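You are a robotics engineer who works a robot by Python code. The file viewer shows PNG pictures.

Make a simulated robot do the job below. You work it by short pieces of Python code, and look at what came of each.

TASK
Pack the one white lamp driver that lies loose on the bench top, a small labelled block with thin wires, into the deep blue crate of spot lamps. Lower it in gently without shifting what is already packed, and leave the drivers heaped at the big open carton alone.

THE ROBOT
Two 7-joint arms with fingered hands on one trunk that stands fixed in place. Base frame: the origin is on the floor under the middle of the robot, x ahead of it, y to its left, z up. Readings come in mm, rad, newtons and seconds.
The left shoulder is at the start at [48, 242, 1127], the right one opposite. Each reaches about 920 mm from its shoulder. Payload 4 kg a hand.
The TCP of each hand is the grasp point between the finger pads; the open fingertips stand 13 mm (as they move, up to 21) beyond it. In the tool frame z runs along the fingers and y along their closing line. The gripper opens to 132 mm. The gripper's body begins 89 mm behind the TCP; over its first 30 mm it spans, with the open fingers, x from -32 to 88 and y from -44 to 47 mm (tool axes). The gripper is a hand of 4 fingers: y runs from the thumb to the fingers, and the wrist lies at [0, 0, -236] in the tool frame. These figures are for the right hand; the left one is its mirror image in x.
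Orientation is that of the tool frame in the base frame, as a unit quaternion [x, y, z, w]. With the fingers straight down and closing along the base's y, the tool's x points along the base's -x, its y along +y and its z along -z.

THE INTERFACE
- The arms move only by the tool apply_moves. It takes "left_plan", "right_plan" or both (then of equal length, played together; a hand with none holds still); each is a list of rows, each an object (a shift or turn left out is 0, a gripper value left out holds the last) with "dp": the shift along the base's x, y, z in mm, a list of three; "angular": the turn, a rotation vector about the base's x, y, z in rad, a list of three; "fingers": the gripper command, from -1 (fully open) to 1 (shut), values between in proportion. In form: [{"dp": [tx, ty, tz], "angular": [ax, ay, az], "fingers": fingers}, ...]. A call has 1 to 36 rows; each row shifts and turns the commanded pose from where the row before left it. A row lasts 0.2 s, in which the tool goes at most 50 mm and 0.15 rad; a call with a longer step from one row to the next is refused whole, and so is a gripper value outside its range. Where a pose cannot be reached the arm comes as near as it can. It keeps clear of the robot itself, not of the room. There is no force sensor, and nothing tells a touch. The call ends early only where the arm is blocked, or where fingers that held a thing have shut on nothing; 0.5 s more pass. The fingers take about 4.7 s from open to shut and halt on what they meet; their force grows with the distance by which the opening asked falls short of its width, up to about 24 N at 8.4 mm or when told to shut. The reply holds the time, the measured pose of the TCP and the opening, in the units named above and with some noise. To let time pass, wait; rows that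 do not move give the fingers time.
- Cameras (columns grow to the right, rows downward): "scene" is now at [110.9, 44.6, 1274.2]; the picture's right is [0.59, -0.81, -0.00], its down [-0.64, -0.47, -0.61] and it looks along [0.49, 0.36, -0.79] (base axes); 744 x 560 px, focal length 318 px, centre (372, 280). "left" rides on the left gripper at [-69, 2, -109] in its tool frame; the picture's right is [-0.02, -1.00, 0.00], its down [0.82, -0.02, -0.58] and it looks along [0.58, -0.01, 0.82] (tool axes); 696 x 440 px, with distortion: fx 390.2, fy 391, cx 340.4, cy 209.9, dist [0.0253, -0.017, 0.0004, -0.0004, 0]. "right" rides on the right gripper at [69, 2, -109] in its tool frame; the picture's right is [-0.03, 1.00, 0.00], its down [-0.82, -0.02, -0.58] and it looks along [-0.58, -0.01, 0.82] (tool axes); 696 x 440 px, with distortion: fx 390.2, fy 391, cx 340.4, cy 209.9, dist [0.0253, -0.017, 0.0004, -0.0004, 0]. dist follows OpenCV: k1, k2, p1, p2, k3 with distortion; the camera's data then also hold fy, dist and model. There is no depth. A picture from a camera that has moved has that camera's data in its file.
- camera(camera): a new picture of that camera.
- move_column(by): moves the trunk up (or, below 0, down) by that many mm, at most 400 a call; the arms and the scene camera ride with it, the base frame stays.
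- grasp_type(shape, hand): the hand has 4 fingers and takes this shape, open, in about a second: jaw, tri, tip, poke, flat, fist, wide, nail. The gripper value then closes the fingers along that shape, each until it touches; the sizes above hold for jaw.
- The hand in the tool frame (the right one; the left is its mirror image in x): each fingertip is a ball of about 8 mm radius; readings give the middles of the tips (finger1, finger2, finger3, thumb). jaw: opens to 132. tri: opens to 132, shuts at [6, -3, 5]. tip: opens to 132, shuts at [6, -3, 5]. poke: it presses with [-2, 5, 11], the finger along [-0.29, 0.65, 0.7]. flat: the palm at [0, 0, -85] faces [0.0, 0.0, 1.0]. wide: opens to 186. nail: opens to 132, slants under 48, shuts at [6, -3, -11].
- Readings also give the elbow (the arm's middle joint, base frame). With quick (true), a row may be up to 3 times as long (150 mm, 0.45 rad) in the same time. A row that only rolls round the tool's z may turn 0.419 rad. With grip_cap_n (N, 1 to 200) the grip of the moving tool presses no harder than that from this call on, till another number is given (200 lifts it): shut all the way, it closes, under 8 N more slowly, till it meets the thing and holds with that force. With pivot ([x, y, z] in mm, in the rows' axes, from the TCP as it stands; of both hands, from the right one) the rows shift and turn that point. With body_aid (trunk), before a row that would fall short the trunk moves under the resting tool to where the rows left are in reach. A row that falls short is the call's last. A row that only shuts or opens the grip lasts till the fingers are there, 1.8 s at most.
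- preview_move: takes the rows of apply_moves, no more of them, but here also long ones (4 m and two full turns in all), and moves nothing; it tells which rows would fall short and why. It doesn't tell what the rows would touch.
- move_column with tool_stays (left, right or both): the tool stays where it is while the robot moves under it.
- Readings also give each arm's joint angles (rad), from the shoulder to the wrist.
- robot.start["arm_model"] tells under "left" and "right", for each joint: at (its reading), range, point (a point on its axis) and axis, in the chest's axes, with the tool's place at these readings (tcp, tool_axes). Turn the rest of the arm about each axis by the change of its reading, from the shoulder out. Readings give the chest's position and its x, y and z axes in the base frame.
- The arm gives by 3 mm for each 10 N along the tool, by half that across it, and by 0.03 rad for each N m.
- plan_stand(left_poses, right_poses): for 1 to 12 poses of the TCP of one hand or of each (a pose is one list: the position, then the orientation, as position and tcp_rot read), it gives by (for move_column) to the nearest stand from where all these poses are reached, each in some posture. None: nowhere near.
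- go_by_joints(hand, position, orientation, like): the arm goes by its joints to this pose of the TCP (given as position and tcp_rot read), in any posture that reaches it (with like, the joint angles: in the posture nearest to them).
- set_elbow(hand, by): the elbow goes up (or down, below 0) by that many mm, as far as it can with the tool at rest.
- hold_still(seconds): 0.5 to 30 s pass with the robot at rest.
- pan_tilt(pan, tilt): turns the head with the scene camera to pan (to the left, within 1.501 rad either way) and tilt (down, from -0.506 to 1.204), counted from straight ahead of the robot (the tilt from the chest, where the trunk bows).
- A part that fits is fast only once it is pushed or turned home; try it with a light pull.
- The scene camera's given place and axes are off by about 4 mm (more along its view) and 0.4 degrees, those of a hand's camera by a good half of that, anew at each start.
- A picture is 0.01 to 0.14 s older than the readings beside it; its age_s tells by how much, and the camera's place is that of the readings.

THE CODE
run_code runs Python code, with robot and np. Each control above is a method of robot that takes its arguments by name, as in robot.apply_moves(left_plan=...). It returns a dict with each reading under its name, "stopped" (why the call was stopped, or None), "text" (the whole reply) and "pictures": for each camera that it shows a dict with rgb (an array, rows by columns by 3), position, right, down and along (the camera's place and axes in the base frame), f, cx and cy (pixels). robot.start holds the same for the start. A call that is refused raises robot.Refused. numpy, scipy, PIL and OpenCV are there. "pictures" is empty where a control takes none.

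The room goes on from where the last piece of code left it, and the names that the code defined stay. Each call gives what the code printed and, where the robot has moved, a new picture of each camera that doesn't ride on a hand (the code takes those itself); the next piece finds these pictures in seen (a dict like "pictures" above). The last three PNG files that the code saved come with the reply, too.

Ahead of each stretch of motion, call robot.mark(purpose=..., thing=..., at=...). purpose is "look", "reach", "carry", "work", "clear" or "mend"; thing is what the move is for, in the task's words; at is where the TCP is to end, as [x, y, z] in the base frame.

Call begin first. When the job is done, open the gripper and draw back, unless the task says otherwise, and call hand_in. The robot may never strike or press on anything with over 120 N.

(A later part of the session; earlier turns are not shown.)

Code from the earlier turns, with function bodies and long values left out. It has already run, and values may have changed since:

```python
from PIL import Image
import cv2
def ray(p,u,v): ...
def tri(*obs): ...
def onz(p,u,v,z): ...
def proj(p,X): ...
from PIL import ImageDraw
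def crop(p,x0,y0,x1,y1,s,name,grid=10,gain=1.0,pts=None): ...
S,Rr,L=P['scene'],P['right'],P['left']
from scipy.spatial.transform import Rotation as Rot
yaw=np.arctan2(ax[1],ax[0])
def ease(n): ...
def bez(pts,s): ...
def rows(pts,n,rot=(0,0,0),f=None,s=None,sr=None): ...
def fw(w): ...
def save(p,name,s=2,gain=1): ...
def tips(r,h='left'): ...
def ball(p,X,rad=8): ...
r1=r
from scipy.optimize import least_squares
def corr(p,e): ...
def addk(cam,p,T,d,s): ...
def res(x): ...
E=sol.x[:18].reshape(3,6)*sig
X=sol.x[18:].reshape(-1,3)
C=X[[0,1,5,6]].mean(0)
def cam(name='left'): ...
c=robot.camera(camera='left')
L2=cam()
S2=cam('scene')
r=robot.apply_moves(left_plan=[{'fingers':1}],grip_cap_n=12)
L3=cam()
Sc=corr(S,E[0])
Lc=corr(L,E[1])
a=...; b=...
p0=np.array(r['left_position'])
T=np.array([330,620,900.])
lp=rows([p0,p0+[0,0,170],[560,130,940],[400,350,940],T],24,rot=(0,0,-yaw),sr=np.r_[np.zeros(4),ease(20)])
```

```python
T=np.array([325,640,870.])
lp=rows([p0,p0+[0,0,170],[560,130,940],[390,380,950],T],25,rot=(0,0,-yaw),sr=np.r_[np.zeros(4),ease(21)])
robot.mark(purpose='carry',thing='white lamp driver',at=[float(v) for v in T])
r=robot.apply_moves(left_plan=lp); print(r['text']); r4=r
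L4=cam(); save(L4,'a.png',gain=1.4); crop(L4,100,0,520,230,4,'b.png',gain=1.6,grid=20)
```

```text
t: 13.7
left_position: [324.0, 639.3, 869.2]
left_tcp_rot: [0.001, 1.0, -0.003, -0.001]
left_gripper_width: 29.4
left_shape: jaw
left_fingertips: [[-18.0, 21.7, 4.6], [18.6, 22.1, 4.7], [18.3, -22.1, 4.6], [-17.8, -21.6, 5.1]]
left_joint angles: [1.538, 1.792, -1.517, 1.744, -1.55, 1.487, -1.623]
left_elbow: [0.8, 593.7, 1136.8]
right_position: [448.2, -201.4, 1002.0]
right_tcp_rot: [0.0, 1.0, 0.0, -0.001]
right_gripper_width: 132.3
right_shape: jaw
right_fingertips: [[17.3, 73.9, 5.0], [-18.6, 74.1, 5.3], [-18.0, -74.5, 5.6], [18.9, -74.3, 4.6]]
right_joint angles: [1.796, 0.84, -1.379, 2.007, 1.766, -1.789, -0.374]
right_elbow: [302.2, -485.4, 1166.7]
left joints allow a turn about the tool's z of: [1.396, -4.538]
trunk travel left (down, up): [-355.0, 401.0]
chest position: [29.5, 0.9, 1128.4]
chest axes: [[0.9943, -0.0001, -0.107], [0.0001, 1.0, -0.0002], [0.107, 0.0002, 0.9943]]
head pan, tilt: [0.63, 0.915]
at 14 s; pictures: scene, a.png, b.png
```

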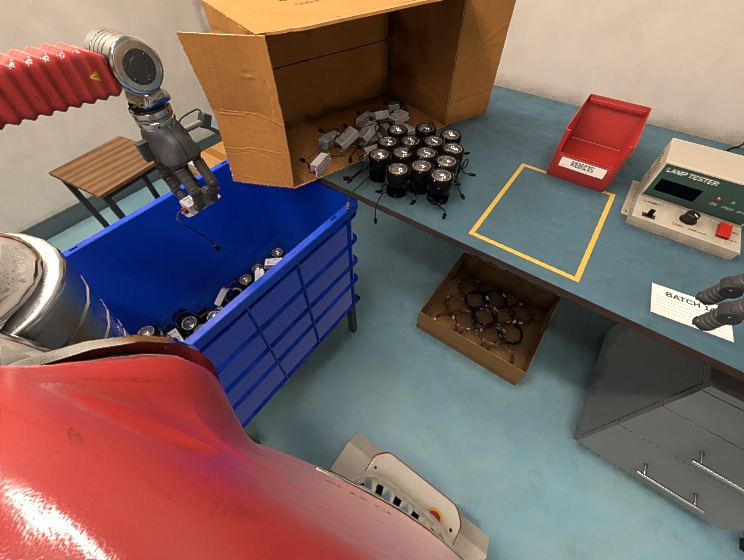

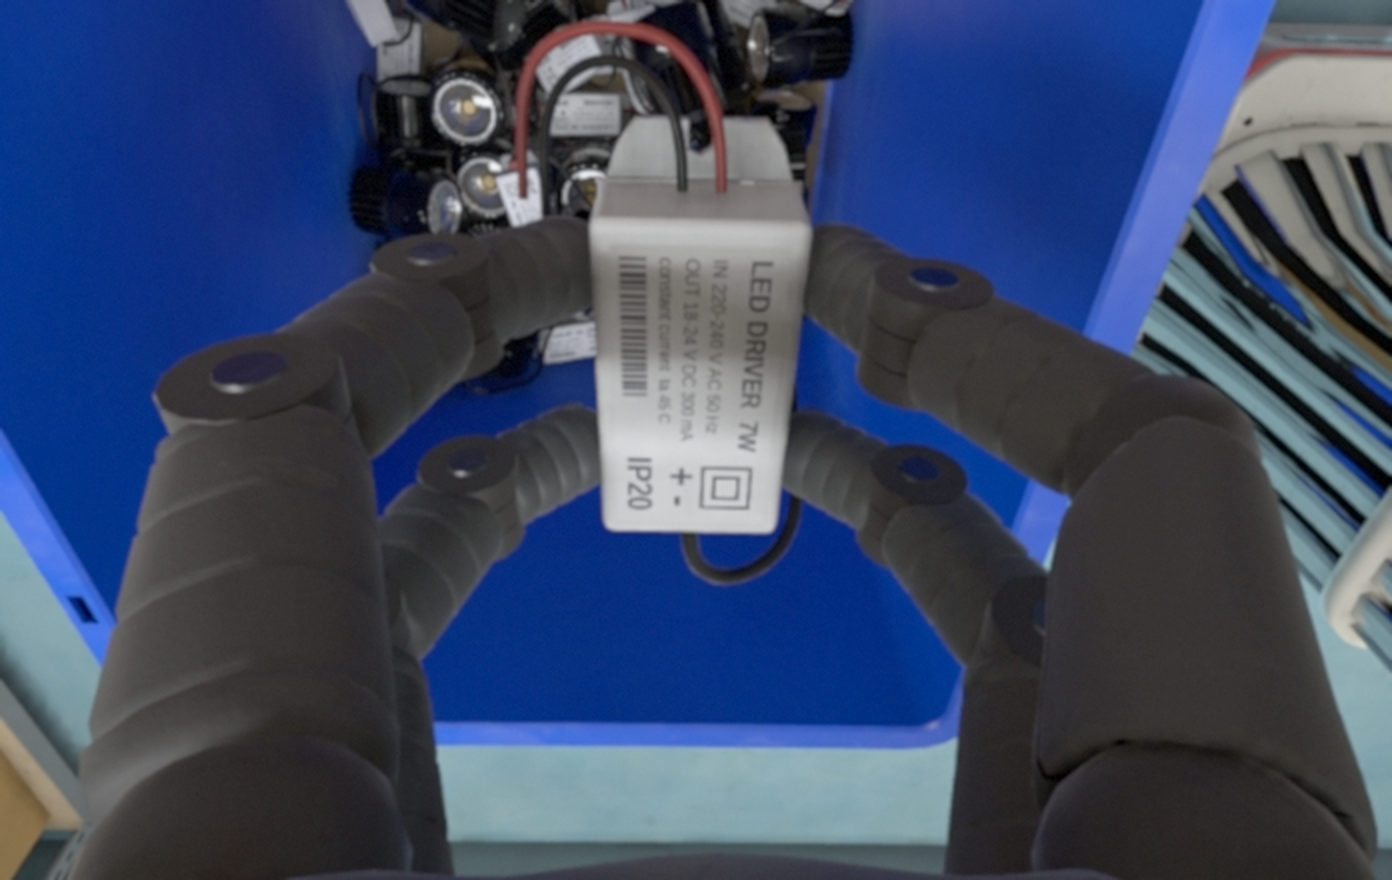

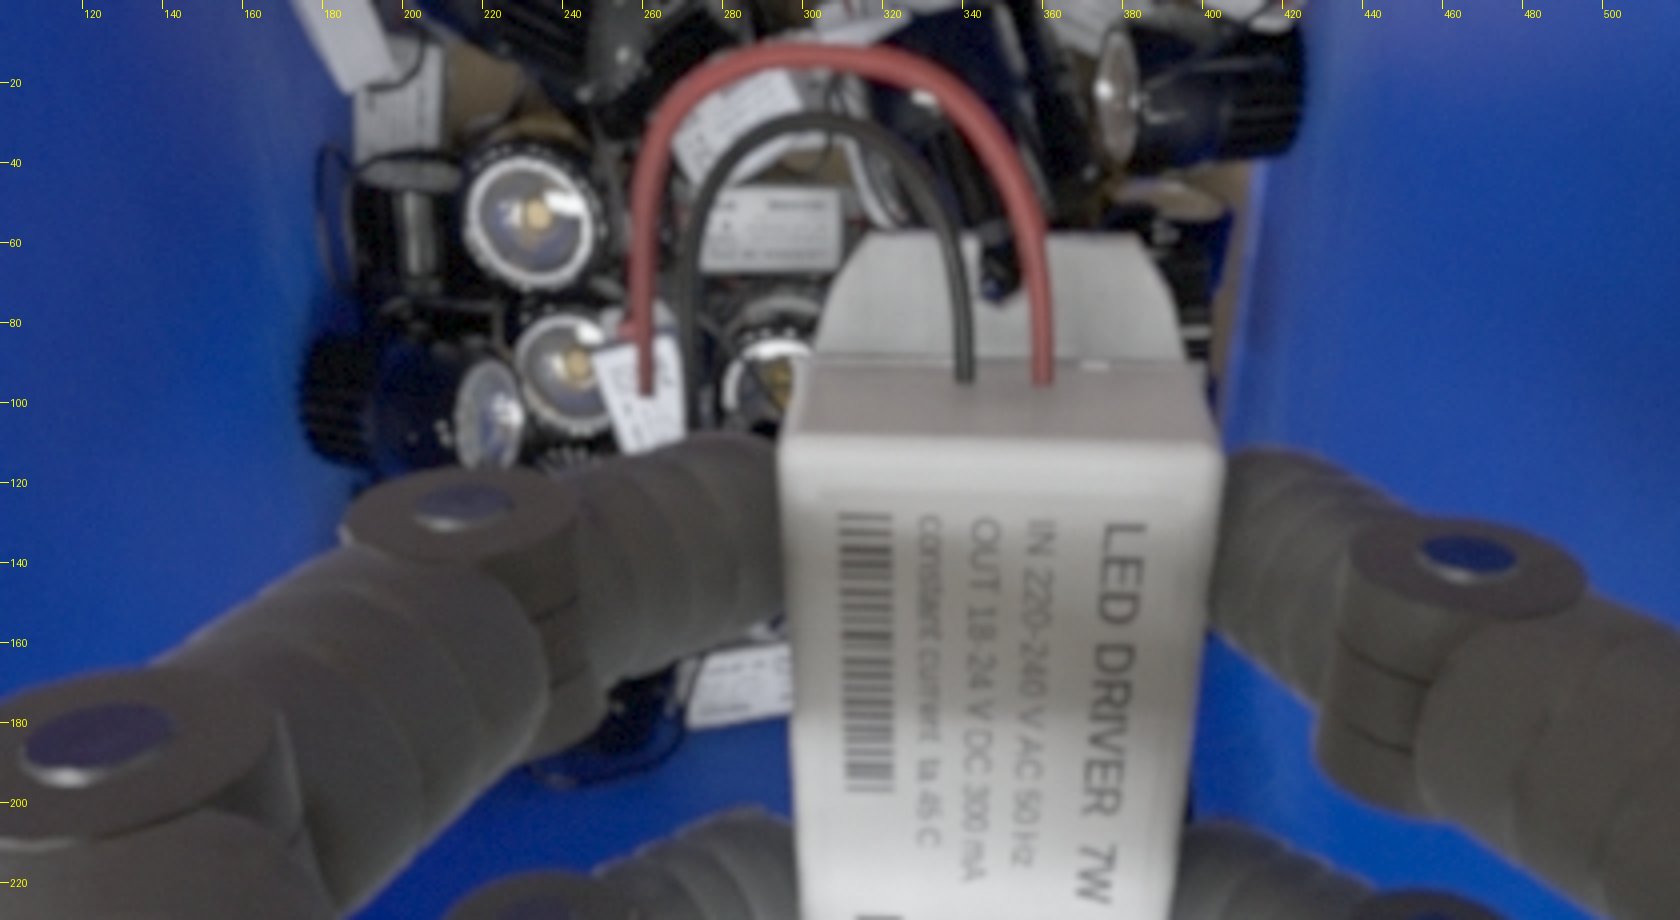

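```python
ims=[robot.camera(camera='left')['pictures']['left']['rgb'].astype(float) for i in range(6)]
L4['rgb']=np.mean(ims,0).round().astype(np.uint8)
crop(L4,170,0,430,130,7,'a.png',gain=2.0,grid=10)
crop(Lc,110,0,320,175,8,'b.png',gain=2.0,grid=10)
S4=cam('scene'); crop(S4,130,150,300,340,6,'c.png',gain=1.4)
for n,a,b in [('flat tr',(234.5,56),(309.5,46.5)),('flat br',(236,72.5),(309.5,67)),('flat bl',(206,72.5),(274.5,67)),('lamp3',(169.5,61.5),(233.5,53)),('lamp4',(179,91),(243,90.5)),('lamp2',(161,102),(222,103)),('drv tl',(181,87.5),(247.5,86)),('drv tr',(196,85),(267,83)),('lean',(132,37.5),(186,23)),('back',(207,164),(271.5,181)),('lampR',(283,38),(377,23))]:
    print(n,tri((Lc,*a),(L4,*b)))
```

```text
flat tr (array([235.6, 691.4, 284. ]), [0.3, 0.3])
flat br (array([202.8, 692. , 287.3]), [0.0, 0.0])
flat bl (array([208.3, 748.4, 312.2]), [0.0, 0.0])
lamp3 (array([238.5, 803.8, 350.2]), [0.3, 0.3])
lamp4 (array([183.5, 794.4, 358.6]), [0.0, 0.0])
lamp2 (array([172.4, 821.9, 389.8]), [1.3, 1.3])
drv tl (array([195.5, 783.2, 372.7]), [0.0, 0.0])
drv tr (array([201. , 752.6, 372.5]), [0.2, 0.2])
lean (array([275.2, 875.5, 327.7]), [0.9, 0.9])
back (array([ 29.3, 758.3, 381.6]), [0.3, 0.3])
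lampR (array([278.8, 583. , 309.3]), [0.8, 0.8])
at 14 s; pictures: a.png, b.png, c.png
```

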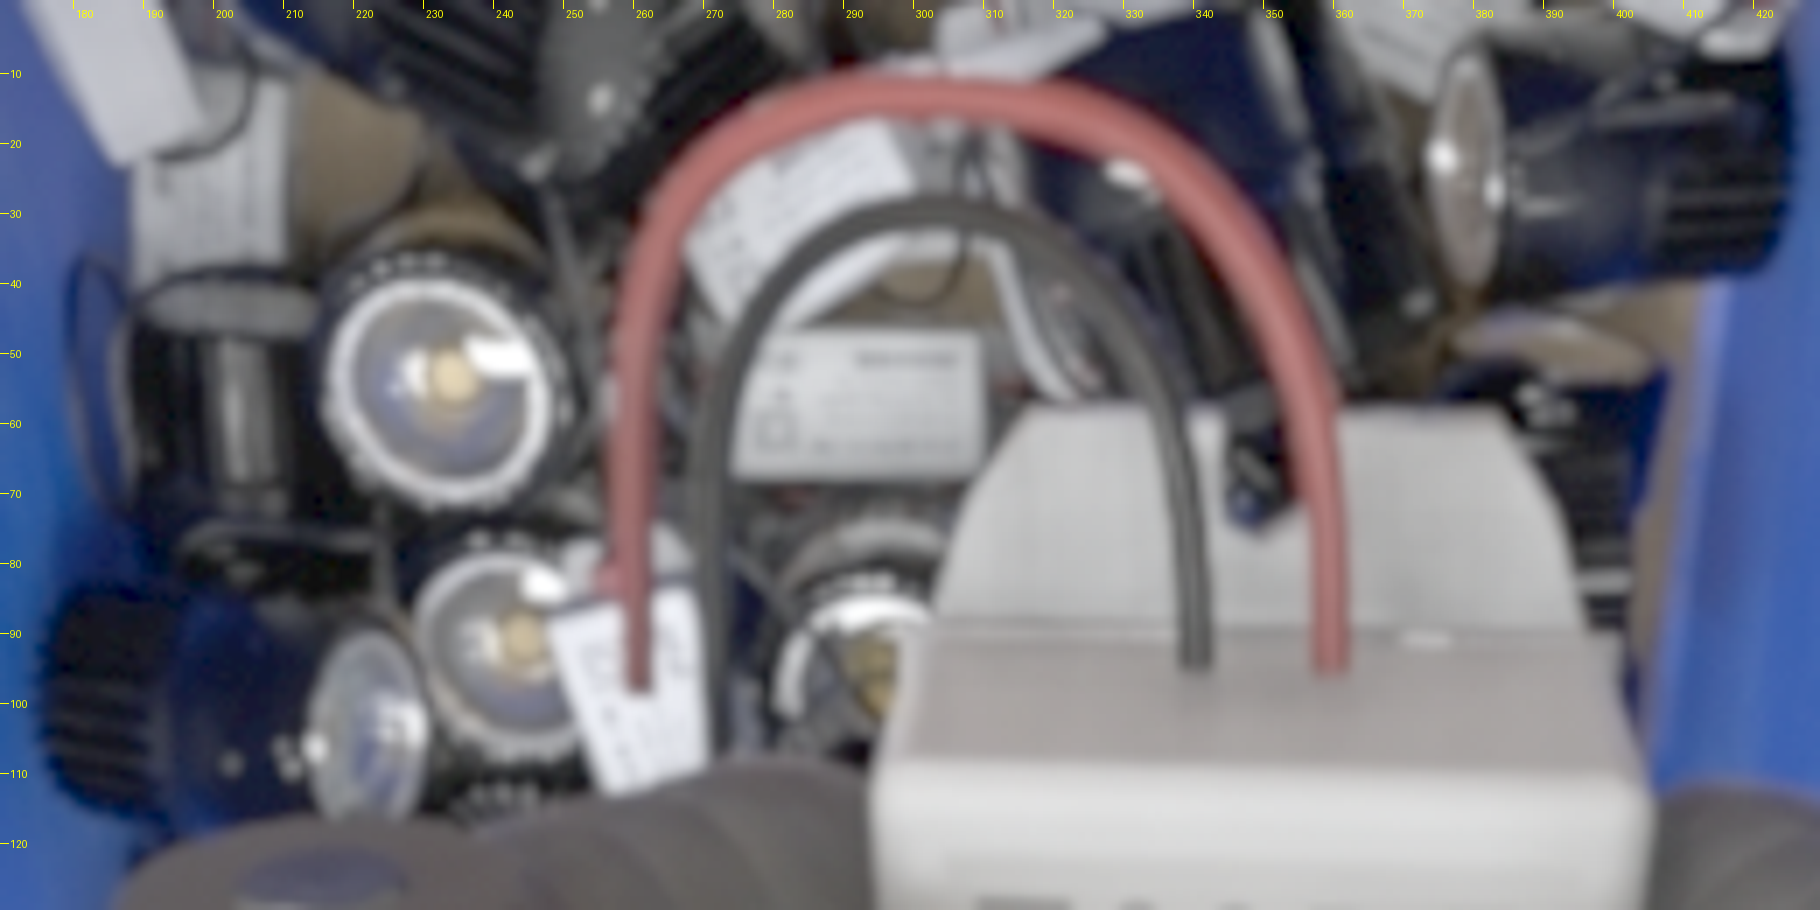

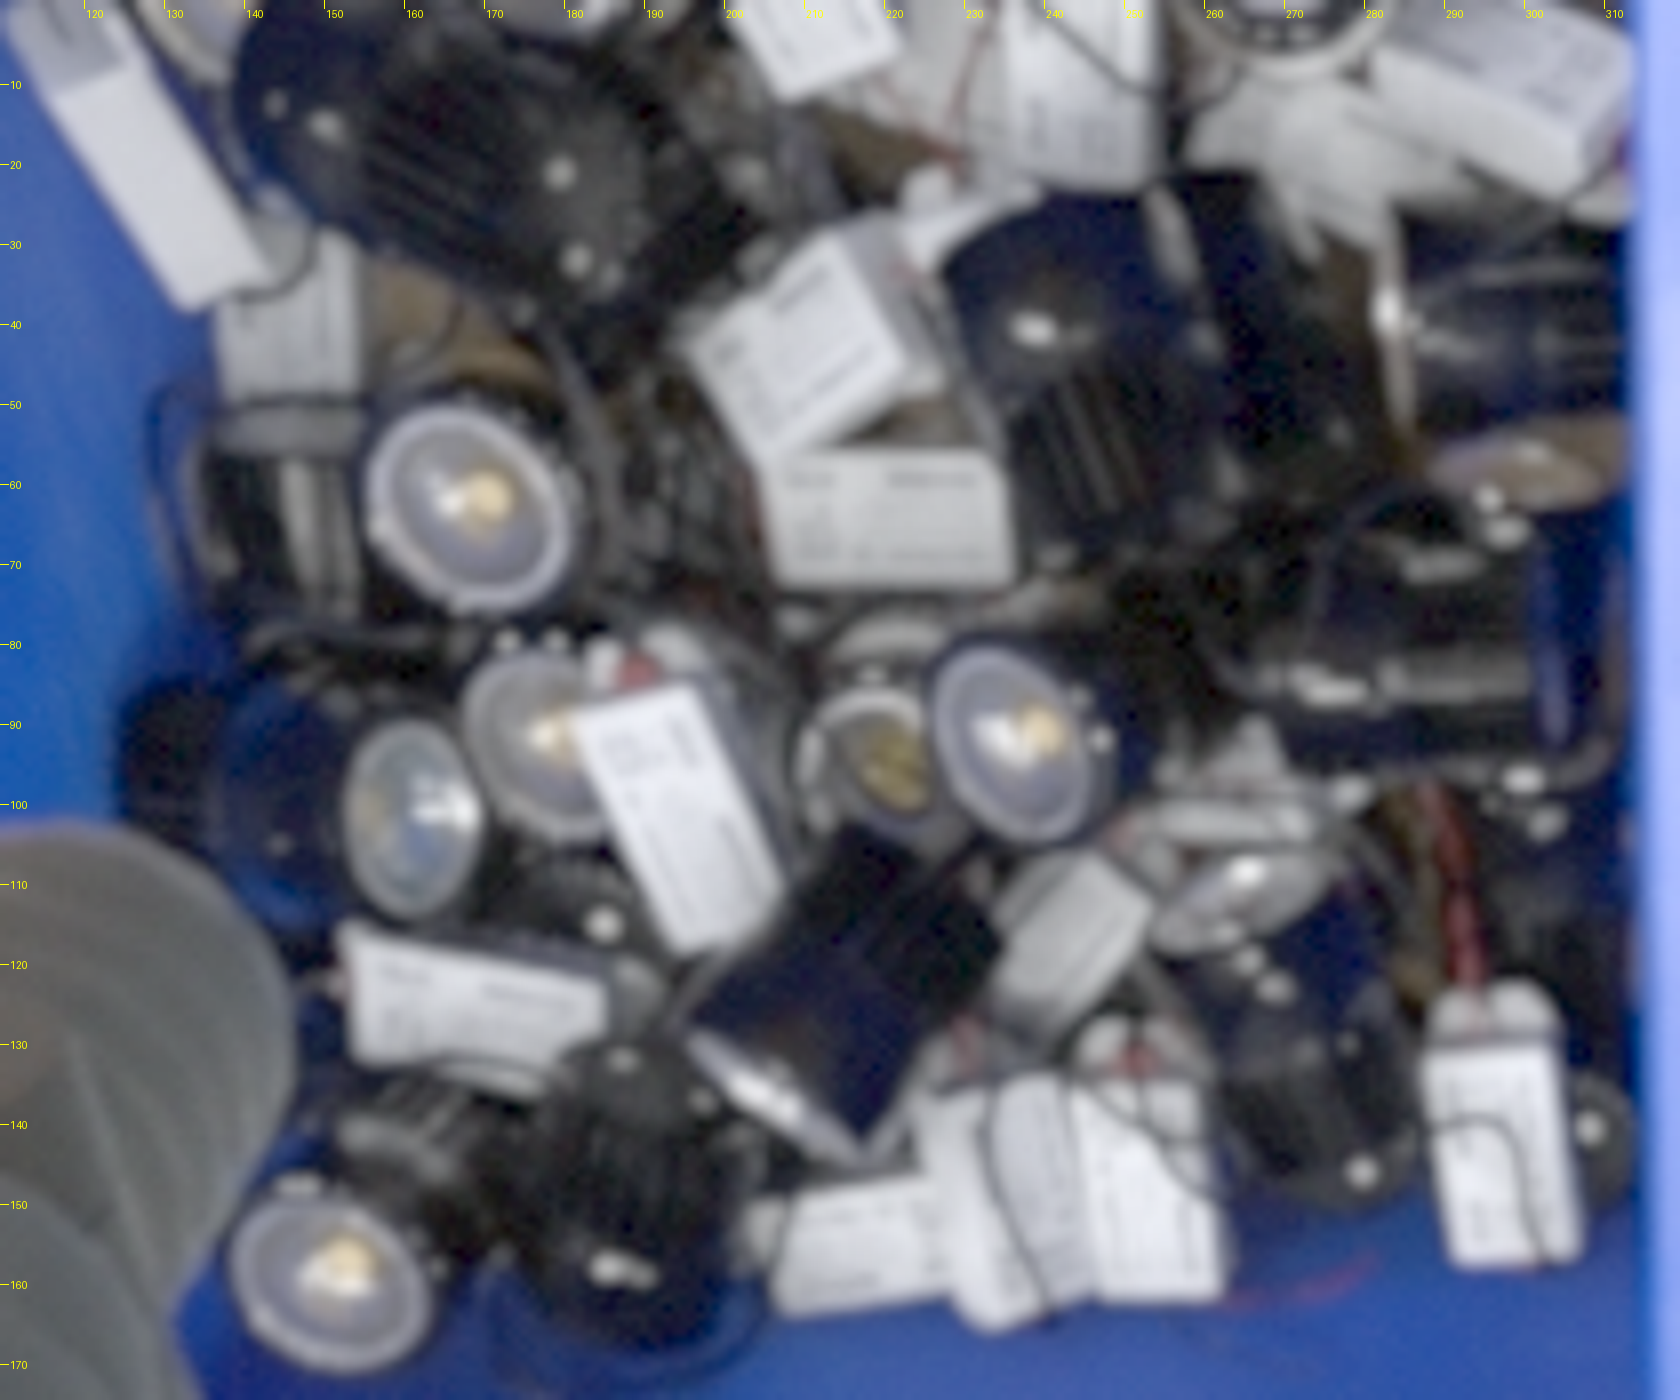

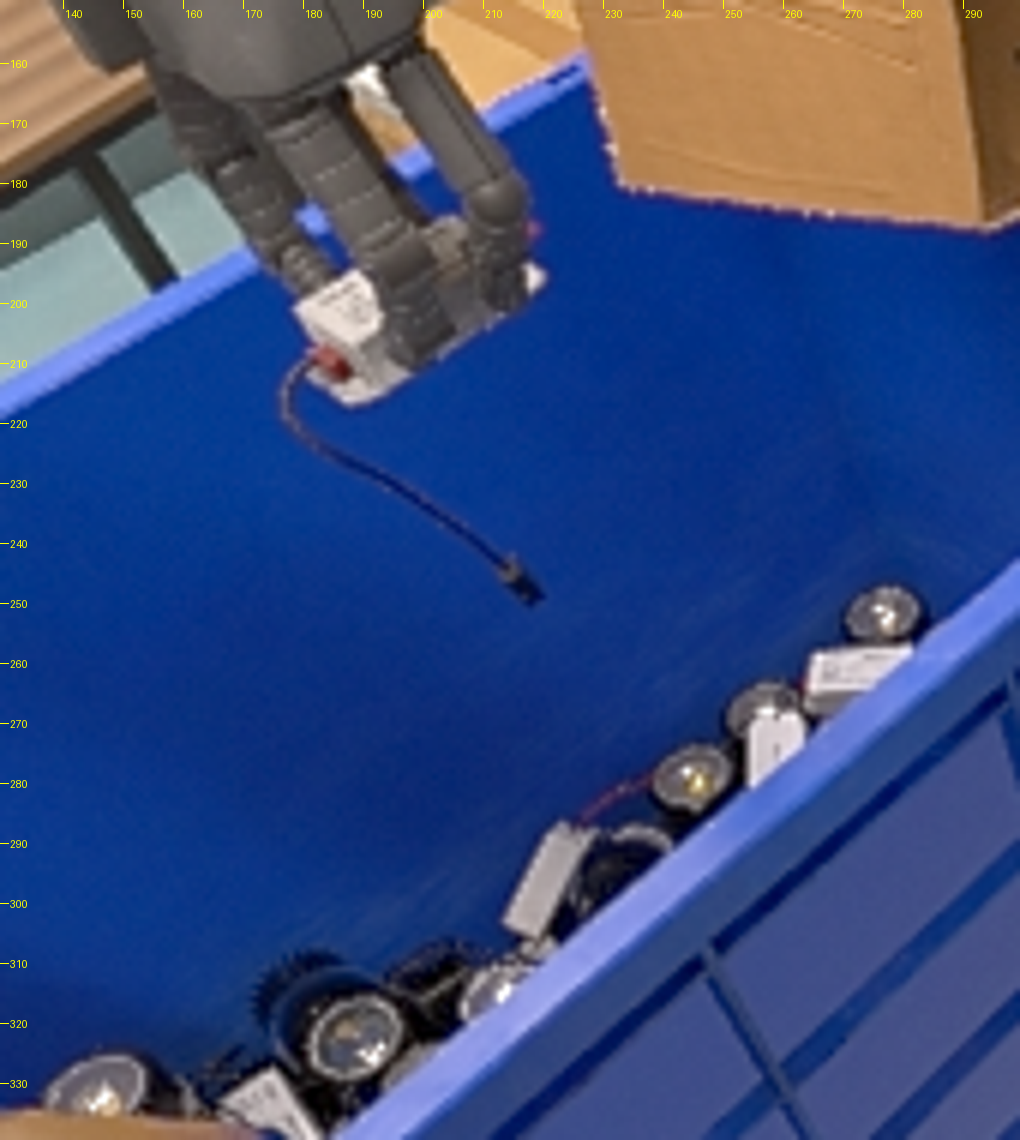

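```python
for n,a,b in [('T hi',(222,47),(300,26)),('T lo',(195.5,42),(267.5,35)),('T lo2',(205,56),(275,47)),('N spot',(181.5,32),(255.5,13.5)),('M spot',(238.5,40.5),(330,24)),('M2',(277,53),(372,43)),('low drv',(154,32),(210,12)),('lamp5',(221,96),(297,96)),('lens R',(300,57),(392,47)),('dr',(274,31),(373,13.5)),('dr2',(305,24),(411,6)),('dr3',(239,23.5),(327,4))]:
    print(n,tri((Lc,*a),(L4,*b)))
def pnp(p,uv,obj=None):
    obj=np.array([[-30.5,-16,0],[-30.5,16,0],[30.5,16,0],[30.5,-16,0]],float) if obj is None else np.array(obj,float)
    K=np.array([[p['f'],0,p['cx']],[0,p['fy'],p['cy']],[0,0,1]])
    n,rv,tv,er=cv2.solvePnPGeneric(obj,np.array(uv,float),K,np.array(p['dist']),flags=cv2.SOLVEPNP_IPPE)
    M=np.stack([p['right'],p['down'],p['along']],1)
    for a,b,e in zip(rv,tv,er):
        R=M@Rot.from_rotvec(a.ravel()).as_matrix(); print('  ',(p['position']+M@b.ravel()).round(0),(R[:,2]*np.sign(R[2,2])).round(2),e)
print('B1');pnp(Lc,[(244,134),(259,134),(262.5,162),(246.5,162)])
print('B2');pnp(Lc,[(287.5,130.5),(304,130),(307,157),(291,158)])
print('D');pnp(Lc,[(181,88),(196,85),(207.5,112),(193.5,118.5)])
AM=robot.start['arm_model']['left']
def fk(q,chest,axes):
    R=np.eye(3);t=np.zeros(3);pts=[]
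    for i in range(7):
        p=np.array(AM['point'][i]);a=np.array(AM['axis'][i]);a=a/np.linalg.norm(a)
        pts.append(R@p+t)
        Ri=Rot.from_rotvec(a*(q[i]-AM['at'][i])).as_matrix()
        t=t+R@(p-Ri@p);R=R@Ri
    pts.append(R@np.array(AM['tcp'])+t)
    A=np.array(axes).T
    return (A@np.array(pts).T).T+chest, A@R@np.array(AM['tool_axes']).T
pp,RR=fk(r4['left_joint angles'],np.array(r4['chest position']),r4['chest axes']); print(pp.round(0),RR.round(2))
```

```text
T hi (array([272. , 699.8, 341.9]), [5.2, 5.2])
T lo (array([265.6, 753.8, 326.2]), [5.3, 5.3])
T lo2 (array([239.5, 745.9, 308. ]), [0.8, 0.8])
N spot (array([297.8, 759.9, 373.7]), [0.4, 0.4])
M spot (array([288.2, 655.4, 382. ]), [0.2, 0.2])
M2 (array([257.7, 591.8, 344.5]), [1.5, 1.5])
low drv (array([282.8, 845.4, 294.6]), [2.4, 2.4])
lamp5 (array([180. , 707.4, 369.6]), [0.5, 0.5])
lens R (array([237.9, 552.6, 285.5]), [0.1, 0.1])
dr (array([298.8, 593.7, 350.3]), [1.2, 1.2])
dr2 (array([307.7, 536.3, 329.1]), [2.2, 2.2])
dr3 (array([307.8, 660.9, 338.1]), [1.1, 1.1])
B1
   [ 87. 645. 412.] [ 0.7  -0.36  0.62] [0.1727]
   [ 86. 645. 413.] [ 0.11 -0.02  0.99] [0.2787]
B2
   [115. 548. 448.] [-0.07 -0.04  1.  ] [0.11]
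   [116. 548. 448.] [ 0.82 -0.13  0.55] [0.1643]
D
   [158. 772. 344.] [ 0.31 -0.54  0.78] [0.5642]
   [158. 772. 344.] [ 0.32 -0.11  0.94] [0.6453]
[[  48.  171. 1128.]
 [  48.  243. 1128.]
 [  25.  347. 1131.]
 [   2.  595. 1136.]
 [ 104.  631. 1128.]
 [ 325.  641. 1108.]
 [ 325.  641. 1053.]
 [ 325.  640.  872.]] [[-1.    0.   -0.  ]
 [ 0.    1.   -0.01]
 [ 0.   -0.01 -1.  ]]
at 14 s; pictures: none, as the robot has not moved
```

```python
rng=np.array(AM['range'])
for z in (731,):
    print(onz(Lc,317,283,z),onz(Lc,314,0,z),onz(Lc,334,0,z),onz(L4,300,361,z),onz(L4,602,0,z),onz(L4,0,215,z),onz(L4,55,305,z))
rimpts=np.array([[x,y,z] for x in np.linspace(0,650,66) for y in (475,495,908) for z in (731,680,620,560)]+[[x,y,z] for y in np.linspace(475,930,46) for x in (0,22,635) for z in (731,680,620,560)])
def segd(a,b,Pt=rimpts):
    d=b-a;t=np.clip((Pt-a)@d/(d@d),0,1);return np.linalg.norm(Pt-a-t[:,None]*d,axis=1).min()
def swivel(pp):
    s,e,w=pp[1],pp[3],pp[5];u=(w-s)/np.linalg.norm(w-s);up=np.array([0,0,1.])-u*u[2];up/=np.linalg.norm(up);sd=np.cross(up,u)
    return np.arctan2((e-s)@sd,(e-s)@up)
def ik(pos,Rt,sw,chest,axes,q0):
    def f(q):
        pp,R=fk(q,chest,axes)
        return np.r_[pp[7]-pos,200*Rot.from_matrix(R@Rt.T).as_rotvec(),50*(swivel(pp)-sw)]
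    s=least_squares(f,np.clip(q0,rng[:,0]+.01,rng[:,1]-.01),bounds=(rng[:,0],rng[:,1])); return s.x,s.cost
R0=Rot.from_quat([0,1,0,0])
print(np.degrees(swivel(pp)))
for pos in ([260,690,360],[100,640,435]):
  for dz in (-150,-200,-280):
    for sw in (0,30,60,90):
        ch=np.array(r4['chest position'])+[0,0,dz]
        q,c=ik(np.array(pos),R0.as_matrix(),np.radians(sw),ch,r4['chest axes'],r4['left_joint angles'])
        p_,_=fk(q,ch,r4['chest axes'])
        print(pos,dz,sw,q.round(2),round(c,1),p_[3].round(0),round(segd(p_[1],p_[3])),round(segd(p_[3],p_[5])))
```

```text
[ 22.7 496.7 731. ] [402.4 495.4 731. ] [402.9 476.4 731. ] [ 17.6 679.5 731. ] [365.7 495.8 731. ] [207.3 906.1 731. ] [103.4 904.6 731. ]
85.5458892854843
[260, 690, 360] -150 0 [ 1.19  1.16 -2.57  0.99 -0.31  0.41 -2.52] 34.5 [174. 561. 883.] 164 123
[260, 690, 360] -150 30 [ 0.83  1.27 -1.9   1.02 -0.95  0.51 -2.15] 0.0 [128. 573. 873.] 159 127
[260, 690, 360] -150 60 [ 0.09  1.21 -0.73  1.02 -1.52  0.76 -2.01] 0.0 [ 69. 567. 833.] 112 101
[260, 690, 360] -150 90 [-0.12  0.98 -0.08  1.02 -1.94  1.02 -2.06] 0.0 [ 34. 536. 778.] 49 44
[260, 690, 360] -200 0 [ 1.4   1.32 -2.57  1.16 -0.74  0.46 -2.23] 197.5 [141. 582. 875.] 156 134
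[260, 690, 360] -200 30 [ 1.25  1.39 -2.29  1.21 -1.02  0.51 -2.05] 0.0 [119. 587. 874.] 155 136
[260, 690, 360] -200 60 [-0.16  1.32 -0.46  1.21 -1.56  0.8  -1.91] 0.0 [ 49. 582. 823.] 96 82
[260, 690, 360] -200 90 [-0.29  1.04  0.1   1.21 -1.95  1.1  -1.98] 0.0 [  9. 550. 753.] 24 13
[260, 690, 360] -280 0 [-1.    2.06 -0.42  1.43  0.    0.35 -2.7 ] 0.0 [199. 562. 892.] 147 125
[260, 690, 360] -280 30 [-0.61  1.75 -0.38  1.43 -1.04  0.54 -1.98] 0.0 [104. 593. 868.] 130 139
[260, 690, 360] -280 60 [ 1.93  1.69 -2.57  1.44 -1.49  0.82 -1.83] 10.3 [ 32. 596. 817.] 86 69
[260, 690, 360] -280 90 [ 2.15  1.88 -2.57  1.52 -1.71  0.98 -1.82] 337.6 [-21. 585. 783.] 56 20
[100, 640, 435] -150 0 [-0.64  1.76 -0.82  1.66 -0.01  0.05 -3.  ] 0.0 [ 94. 595. 996.] 258 77
[100, 640, 435] -150 30 [ 1.42  1.81 -2.48  1.66 -1.63  0.41 -1.72] 0.0 [-22. 591. 972.] 242 50
[100, 640, 435] -150 60 [ 1.99  2.2  -2.57  1.68 -1.89  0.86 -1.88] 30.1 [-128.  539.  894.] 202 13
[100, 640, 435] -150 90 [ 2.27  2.44 -2.48  1.66 -2.1   1.17 -2.03] 0.0 [-152.  486.  813.] 164 3
[100, 640, 435] -200 0 [-0.31  1.88 -1.13  1.78 -0.01  0.06 -3.  ] 0.0 [ 93. 589. 995.] 238 77
[100, 640, 435] -200 30 [ 1.04  1.89 -2.08  1.78 -1.58  0.43 -1.74] 0.0 [-30. 587. 968.] 222 47
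[100, 640, 435] -200 60 [ 1.75  2.15 -2.39  1.78 -1.82  0.85 -1.82] 0.0 [-125.  551.  892.] 187 13
[100, 640, 435] -200 90 [ 2.17  2.44 -2.35  1.78 -2.05  1.25 -2.  ] 0.0 [-166.  489.  789.] 153 15
[100, 640, 435] -280 0 [-0.12  2.09 -1.31  1.93 -0.01  0.14 -3.  ] 0.0 [ 90. 566. 991.] 201 76
[100, 640, 435] -280 30 [ 0.75  2.07 -1.76  1.93 -1.41  0.48 -1.85] 0.0 [-41. 568. 958.] 185 44
[100, 640, 435] -280 60 [ 1.48  2.22 -2.06  1.93 -1.7   0.93 -1.84] 0.0 [-141.  542.  871.] 155 5
[100, 640, 435] -280 90 [ 2.01  2.43 -2.13  1.93 -1.93  1.36 -1.96] 0.0 [-183.  494.  751.] 134 14
at 14 s; pictures: none, as the robot has not moved
```

```python
p0=np.array(r['left_position']); T=np.array([368,650,720.])
lp=rows([p0,[345,645,800],T],8,rot=(0,-0.05,0))
robot.mark(purpose='carry',thing='white lamp driver',at=[float(v) for v in T])
r=robot.apply_moves(left_plan=lp); print(r['text']); r5=r
def camavg(n=5):
    p=cam(); ims=[p['rgb'].astype(float)]+[robot.camera(camera='left')['pictures']['left']['rgb'].astype(float) for i in range(n)]
    p['rgb']=np.mean(ims[1:],0).round().astype(np.uint8); return p
L5=camavg(); save(L5,'a.png',gain=1.4); crop(L5,130,0,510,140,5,'b.png',gain=1.8,grid=20)
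def arm(r):
    pp,_=fk(r['left_joint angles'],np.array(r['chest position']),r['chest axes']); print('swivel',np.degrees(swivel(pp)).round(),'clear',round(segd(pp[1],pp[3])),round(segd(pp[3],pp[5])))
arm(r)
```

```text
t: 16.0
left_position: [368.0, 649.8, 719.8]
left_tcp_rot: [0.001, 1.0, 0.0, 0.025]
left_gripper_width: 29.4
left_shape: jaw
left_fingertips: [[-18.0, 21.7, 4.6], [18.6, 22.1, 4.7], [18.3, -22.1, 4.6], [-17.8, -21.6, 5.1]]
left_joint angles: [1.389, 1.58, -1.784, 1.506, -1.527, 1.021, -1.658]
left_elbow: [68.9, 593.9, 1111.4]
right_position: [448.4, -201.4, 1002.0]
right_tcp_rot: [0.0, 1.0, 0.0, -0.001]
right_gripper_width: 132.3
right_shape: jaw
right_fingertips: [[17.3, 73.9, 5.0], [-18.6, 74.1, 5.3], [-18.0, -74.5, 5.6], [18.9, -74.3, 4.6]]
right_joint angles: [1.796, 0.84, -1.381, 2.007, 1.765, -1.789, -0.374]
right_elbow: [302.2, -485.4, 1166.7]
left joints allow a turn about the tool's z of: [1.222, -4.538]
trunk travel left (down, up): [-355.0, 401.0]
chest position: [29.6, 0.8, 1128.8]
chest axes: [[0.9943, -0.0001, -0.107], [0.0001, 1.0, -0.0001], [0.107, 0.0001, 0.9943]]
head pan, tilt: [0.63, 0.915]
swivel 67.0 clear 387 277
at 16 s; pictures: scene, a.png, b.png
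```

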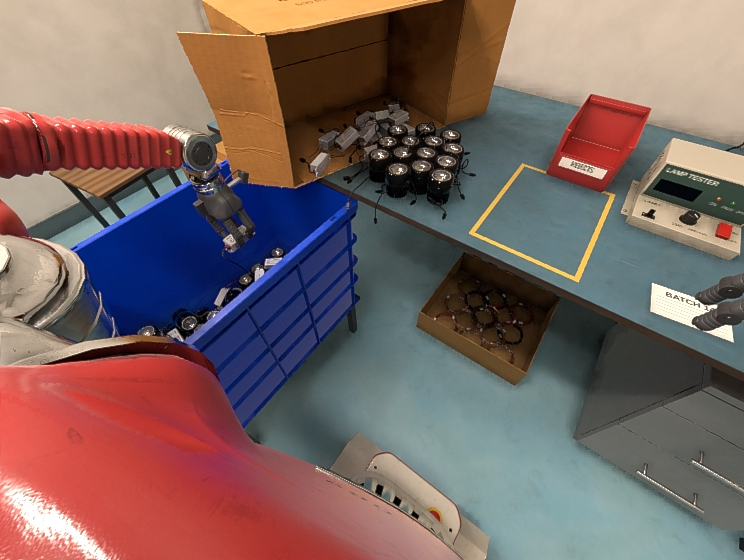

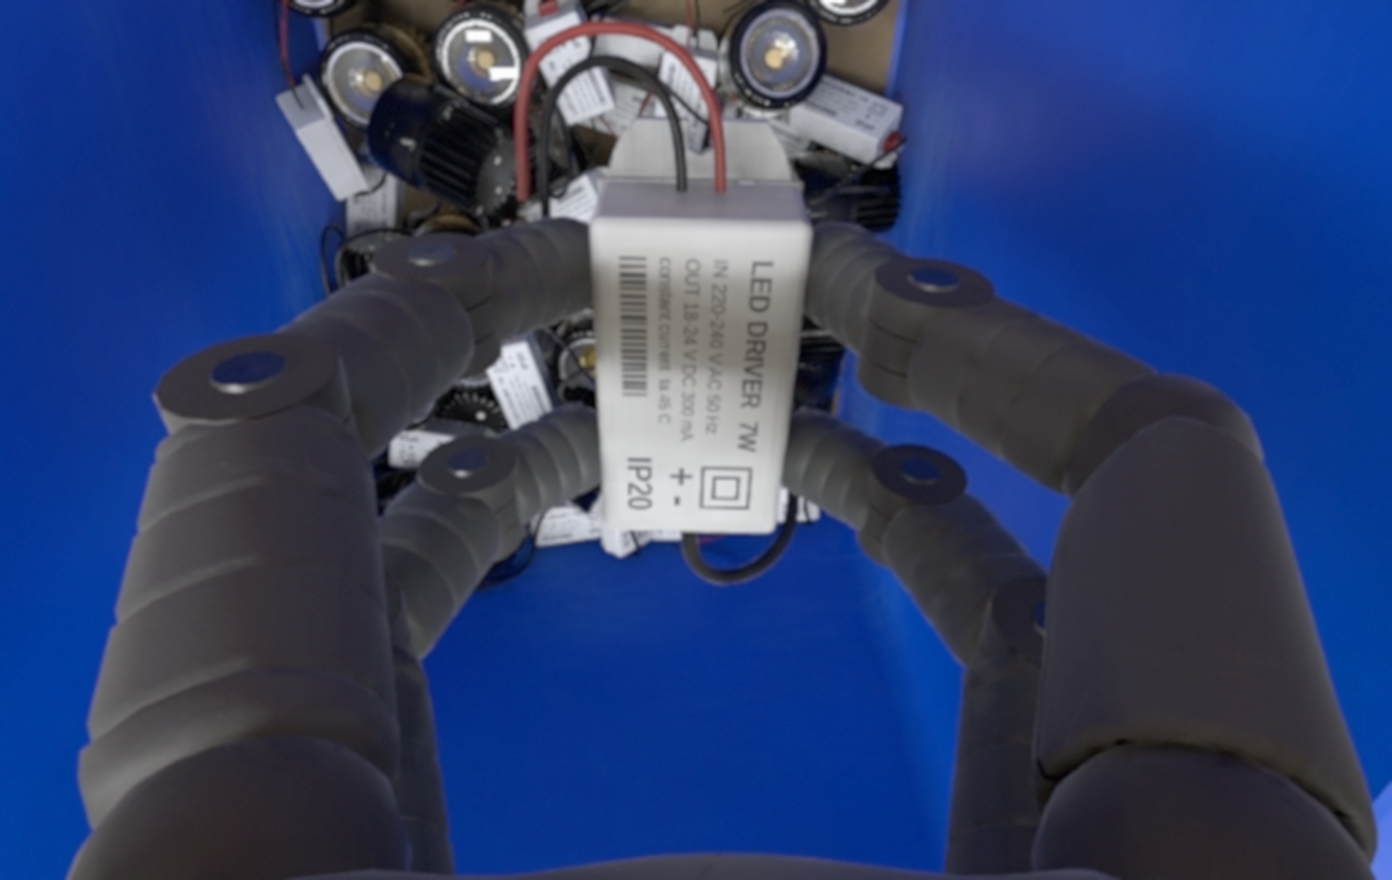

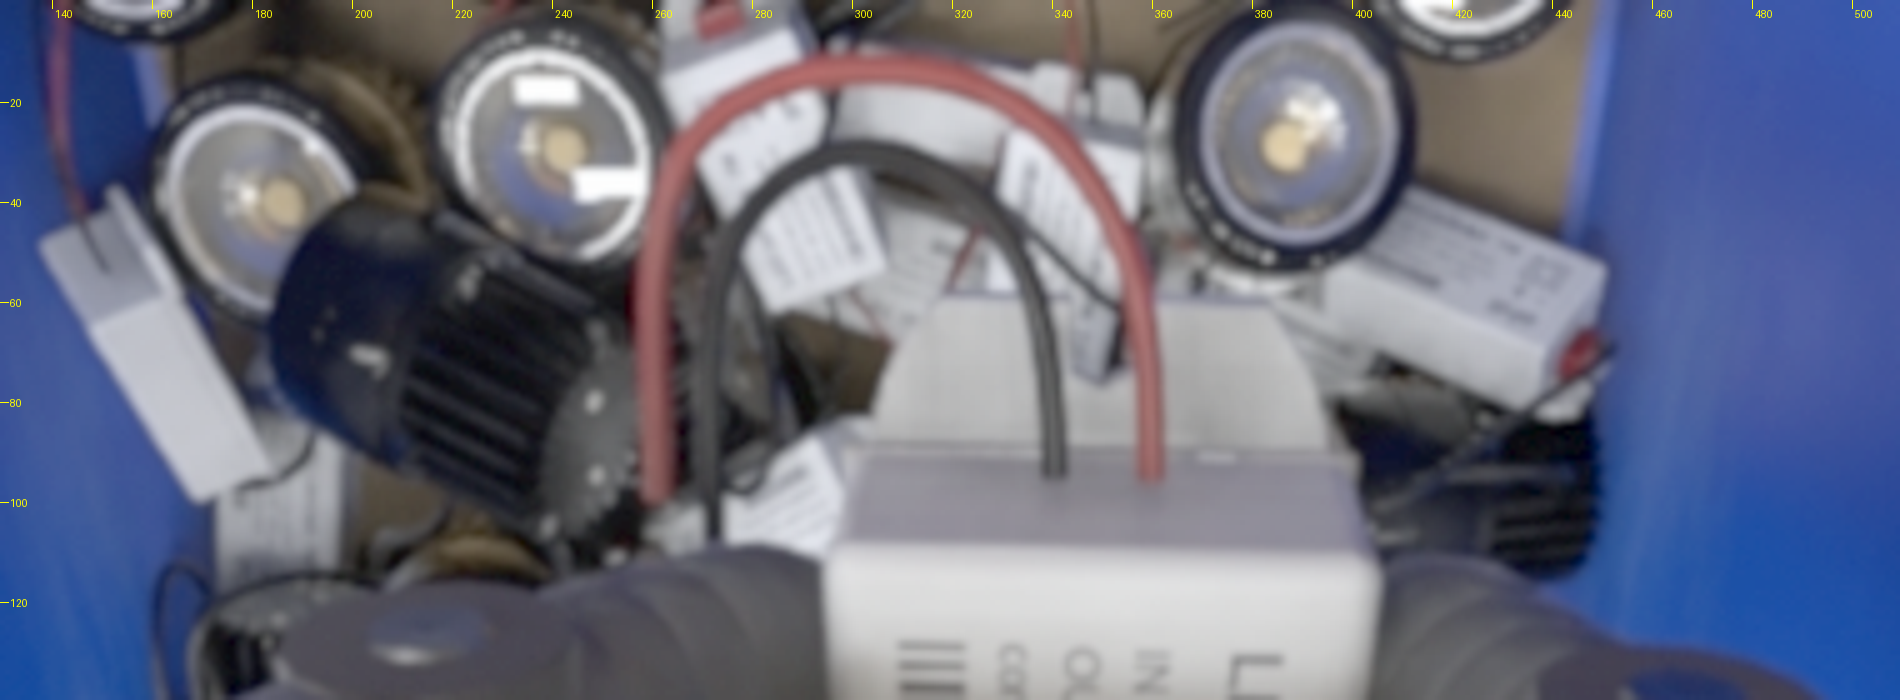

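```python
for n,a,b in [('P bl',(208,12),(284,62)),('P br',(222.5,5),(307,53.5)),('lean',(132,37.5),(168.5,100)),('lean2',(116,12),(147.5,65)),('Rdrv',(306,15),(438.5,69)),('Rdrv2',(305,24),(436,78)),('Rdrv3',(281,8),(394,56)),('wire',(252,11),(353,62)),('V rim',(268,4.5),(386,51)),('N',(181.5,32),(249,94.5)),('N2',(179.5,21),(248.5,80)),('D',(193.5,118.5),(253.5,216)),('D2',(207.5,112),(276,205)),('back',(207,164),(268,273))]:
    print(n,tri((Lc,*a),(L5,*b)))
print('lampL',tri((Sc,245.5,279.5),(L5,185,40)),tri((Sc,245,279),(L5,181,41)))
print('P');pnp(L5,[(262,15),(288,5),(307,53.5),(284,62)])
for z in (300,320,340,360): print(z,'Q',onz(L5,331,26,z),onz(L5,358,30,z),onz(L5,327,55,z),'|',onz(Lc,235.5,0,z),onz(Lc,254,0,z),onz(Lc,235.5,20,z),onz(Lc,253,23,z))
def ortho(p,z,x0=200,x1=440,y0=520,y1=880,s=4,gain=1.8):
    xs=np.arange(x1,x0,-1/s);ys=np.arange(y1,y0,-1/s)
    XX,YY=np.meshgrid(xs,ys,indexing='ij');Q=np.stack([XX,YY,np.full_like(XX,z)],-1)-p['position']
    x=Q@p['right']/(Q@p['along']);y=Q@p['down']/(Q@p['along']);k=p['dist'];r2=x*x+y*y;d=1+k[0]*r2+k[1]*r2*r2
    u=p['cx']+p['f']*(x*d+2*k[2]*x*y+k[3]*(r2+2*x*x));v=p['cy']+p['fy']*(y*d+k[2]*(r2+2*y*y)+2*k[3]*x*y)
    a=cv2.remap(p['rgb'],u.astype(np.float32),v.astype(np.float32),cv2.INTER_CUBIC)
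    im=Image.fromarray((255*(a/255.)**(1/gain)).astype(np.uint8));dr=ImageDraw.Draw(im)
    for xx in range(x0,x1,20): dr.line([0,(x1-xx)*s,10,(x1-xx)*s],fill='yellow');dr.text((12,(x1-xx)*s-5),str(xx),fill='yellow')
    for yy in range(y0,y1,20): dr.line([(y1-yy)*s,0,(y1-yy)*s,10],fill='yellow');dr.text(((y1-yy)*s-8,12),str(yy),fill='yellow')
    return im
ortho(Lc,335).save('a.png');ortho(L5,335).save('b.png');ortho(L4,335).save('c.png')
```

```text
P bl (array([321.7, 725.4, 309.1]), [0.7, 0.7])
P br (array([333.9, 695.4, 310.6]), [1.6, 1.6])
lean (array([279.5, 867.8, 344.7]), [0.5, 0.5])
lean2 (array([327.3, 871. , 371.7]), [0.6, 0.6])
Rdrv (array([325.7, 533.7, 340.7]), [1.7, 1.7])
Rdrv2 (array([312.7, 535.5, 341.2]), [0.7, 0.7])
Rdrv3 (array([331.5, 584.4, 304. ]), [0.9, 0.9])
wire (array([327.5, 637.4, 323.6]), [1.3, 1.3])
V rim (array([344.9, 601. , 352.6]), [0.3, 0.3])
N (array([298.2, 759.6, 375.3]), [0.4, 0.4])
N2 (array([317.6, 756.1, 384.6]), [0.9, 0.9])
D (array([136.3, 766.9, 387.1]), [1.4, 1.4])
D2 (array([148.2, 737.7, 378.1]), [0.1, 0.1])
back (array([ 32. , 756.3, 386.7]), [0.2, 0.2])
lampL (array([373.4, 794.6, 423.5]), [14.0, 14.0]) (array([373.1, 797.3, 424.9]), [14.8, 14.8])
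P
   [355. 720. 320.] [-0.27 -0.11  0.96] [0.1549]
   [356. 721. 321.] [ 0.54 -0.11  0.83] [0.5662]
300 Q [363.2 665.9 300. ] [359.4 632.1 300. ] [329.1 670.8 300. ] | [343.2 671.4 300. ] [344.2 635.9 300. ] [308.2 676.1 300. ] [303.7 642.2 300. ]
320 Q [365.8 665.6 320. ] [362.2 633.  320. ] [333.  670.2 320. ] | [345.9 666.7 320. ] [346.8 632.  320. ] [311.7 671.3 320. ] [307.3 638.1 320. ]
340 Q [368.4 665.2 340. ] [364.9 633.9 340. ] [336.9 669.7 340. ] | [348.5 662.  340. ] [349.5 628.1 340. ] [315.2 666.5 340. ] [310.9 634.1 340. ]
360 Q [371.  664.8 360. ] [367.7 634.8 360. ] [340.7 669.1 360. ] | [351.2 657.3 360. ] [352.1 624.2 360. ] [318.6 661.7 360. ] [314.5 630.1 360. ]
at 16 s; pictures: a.png, b.png, c.png
```

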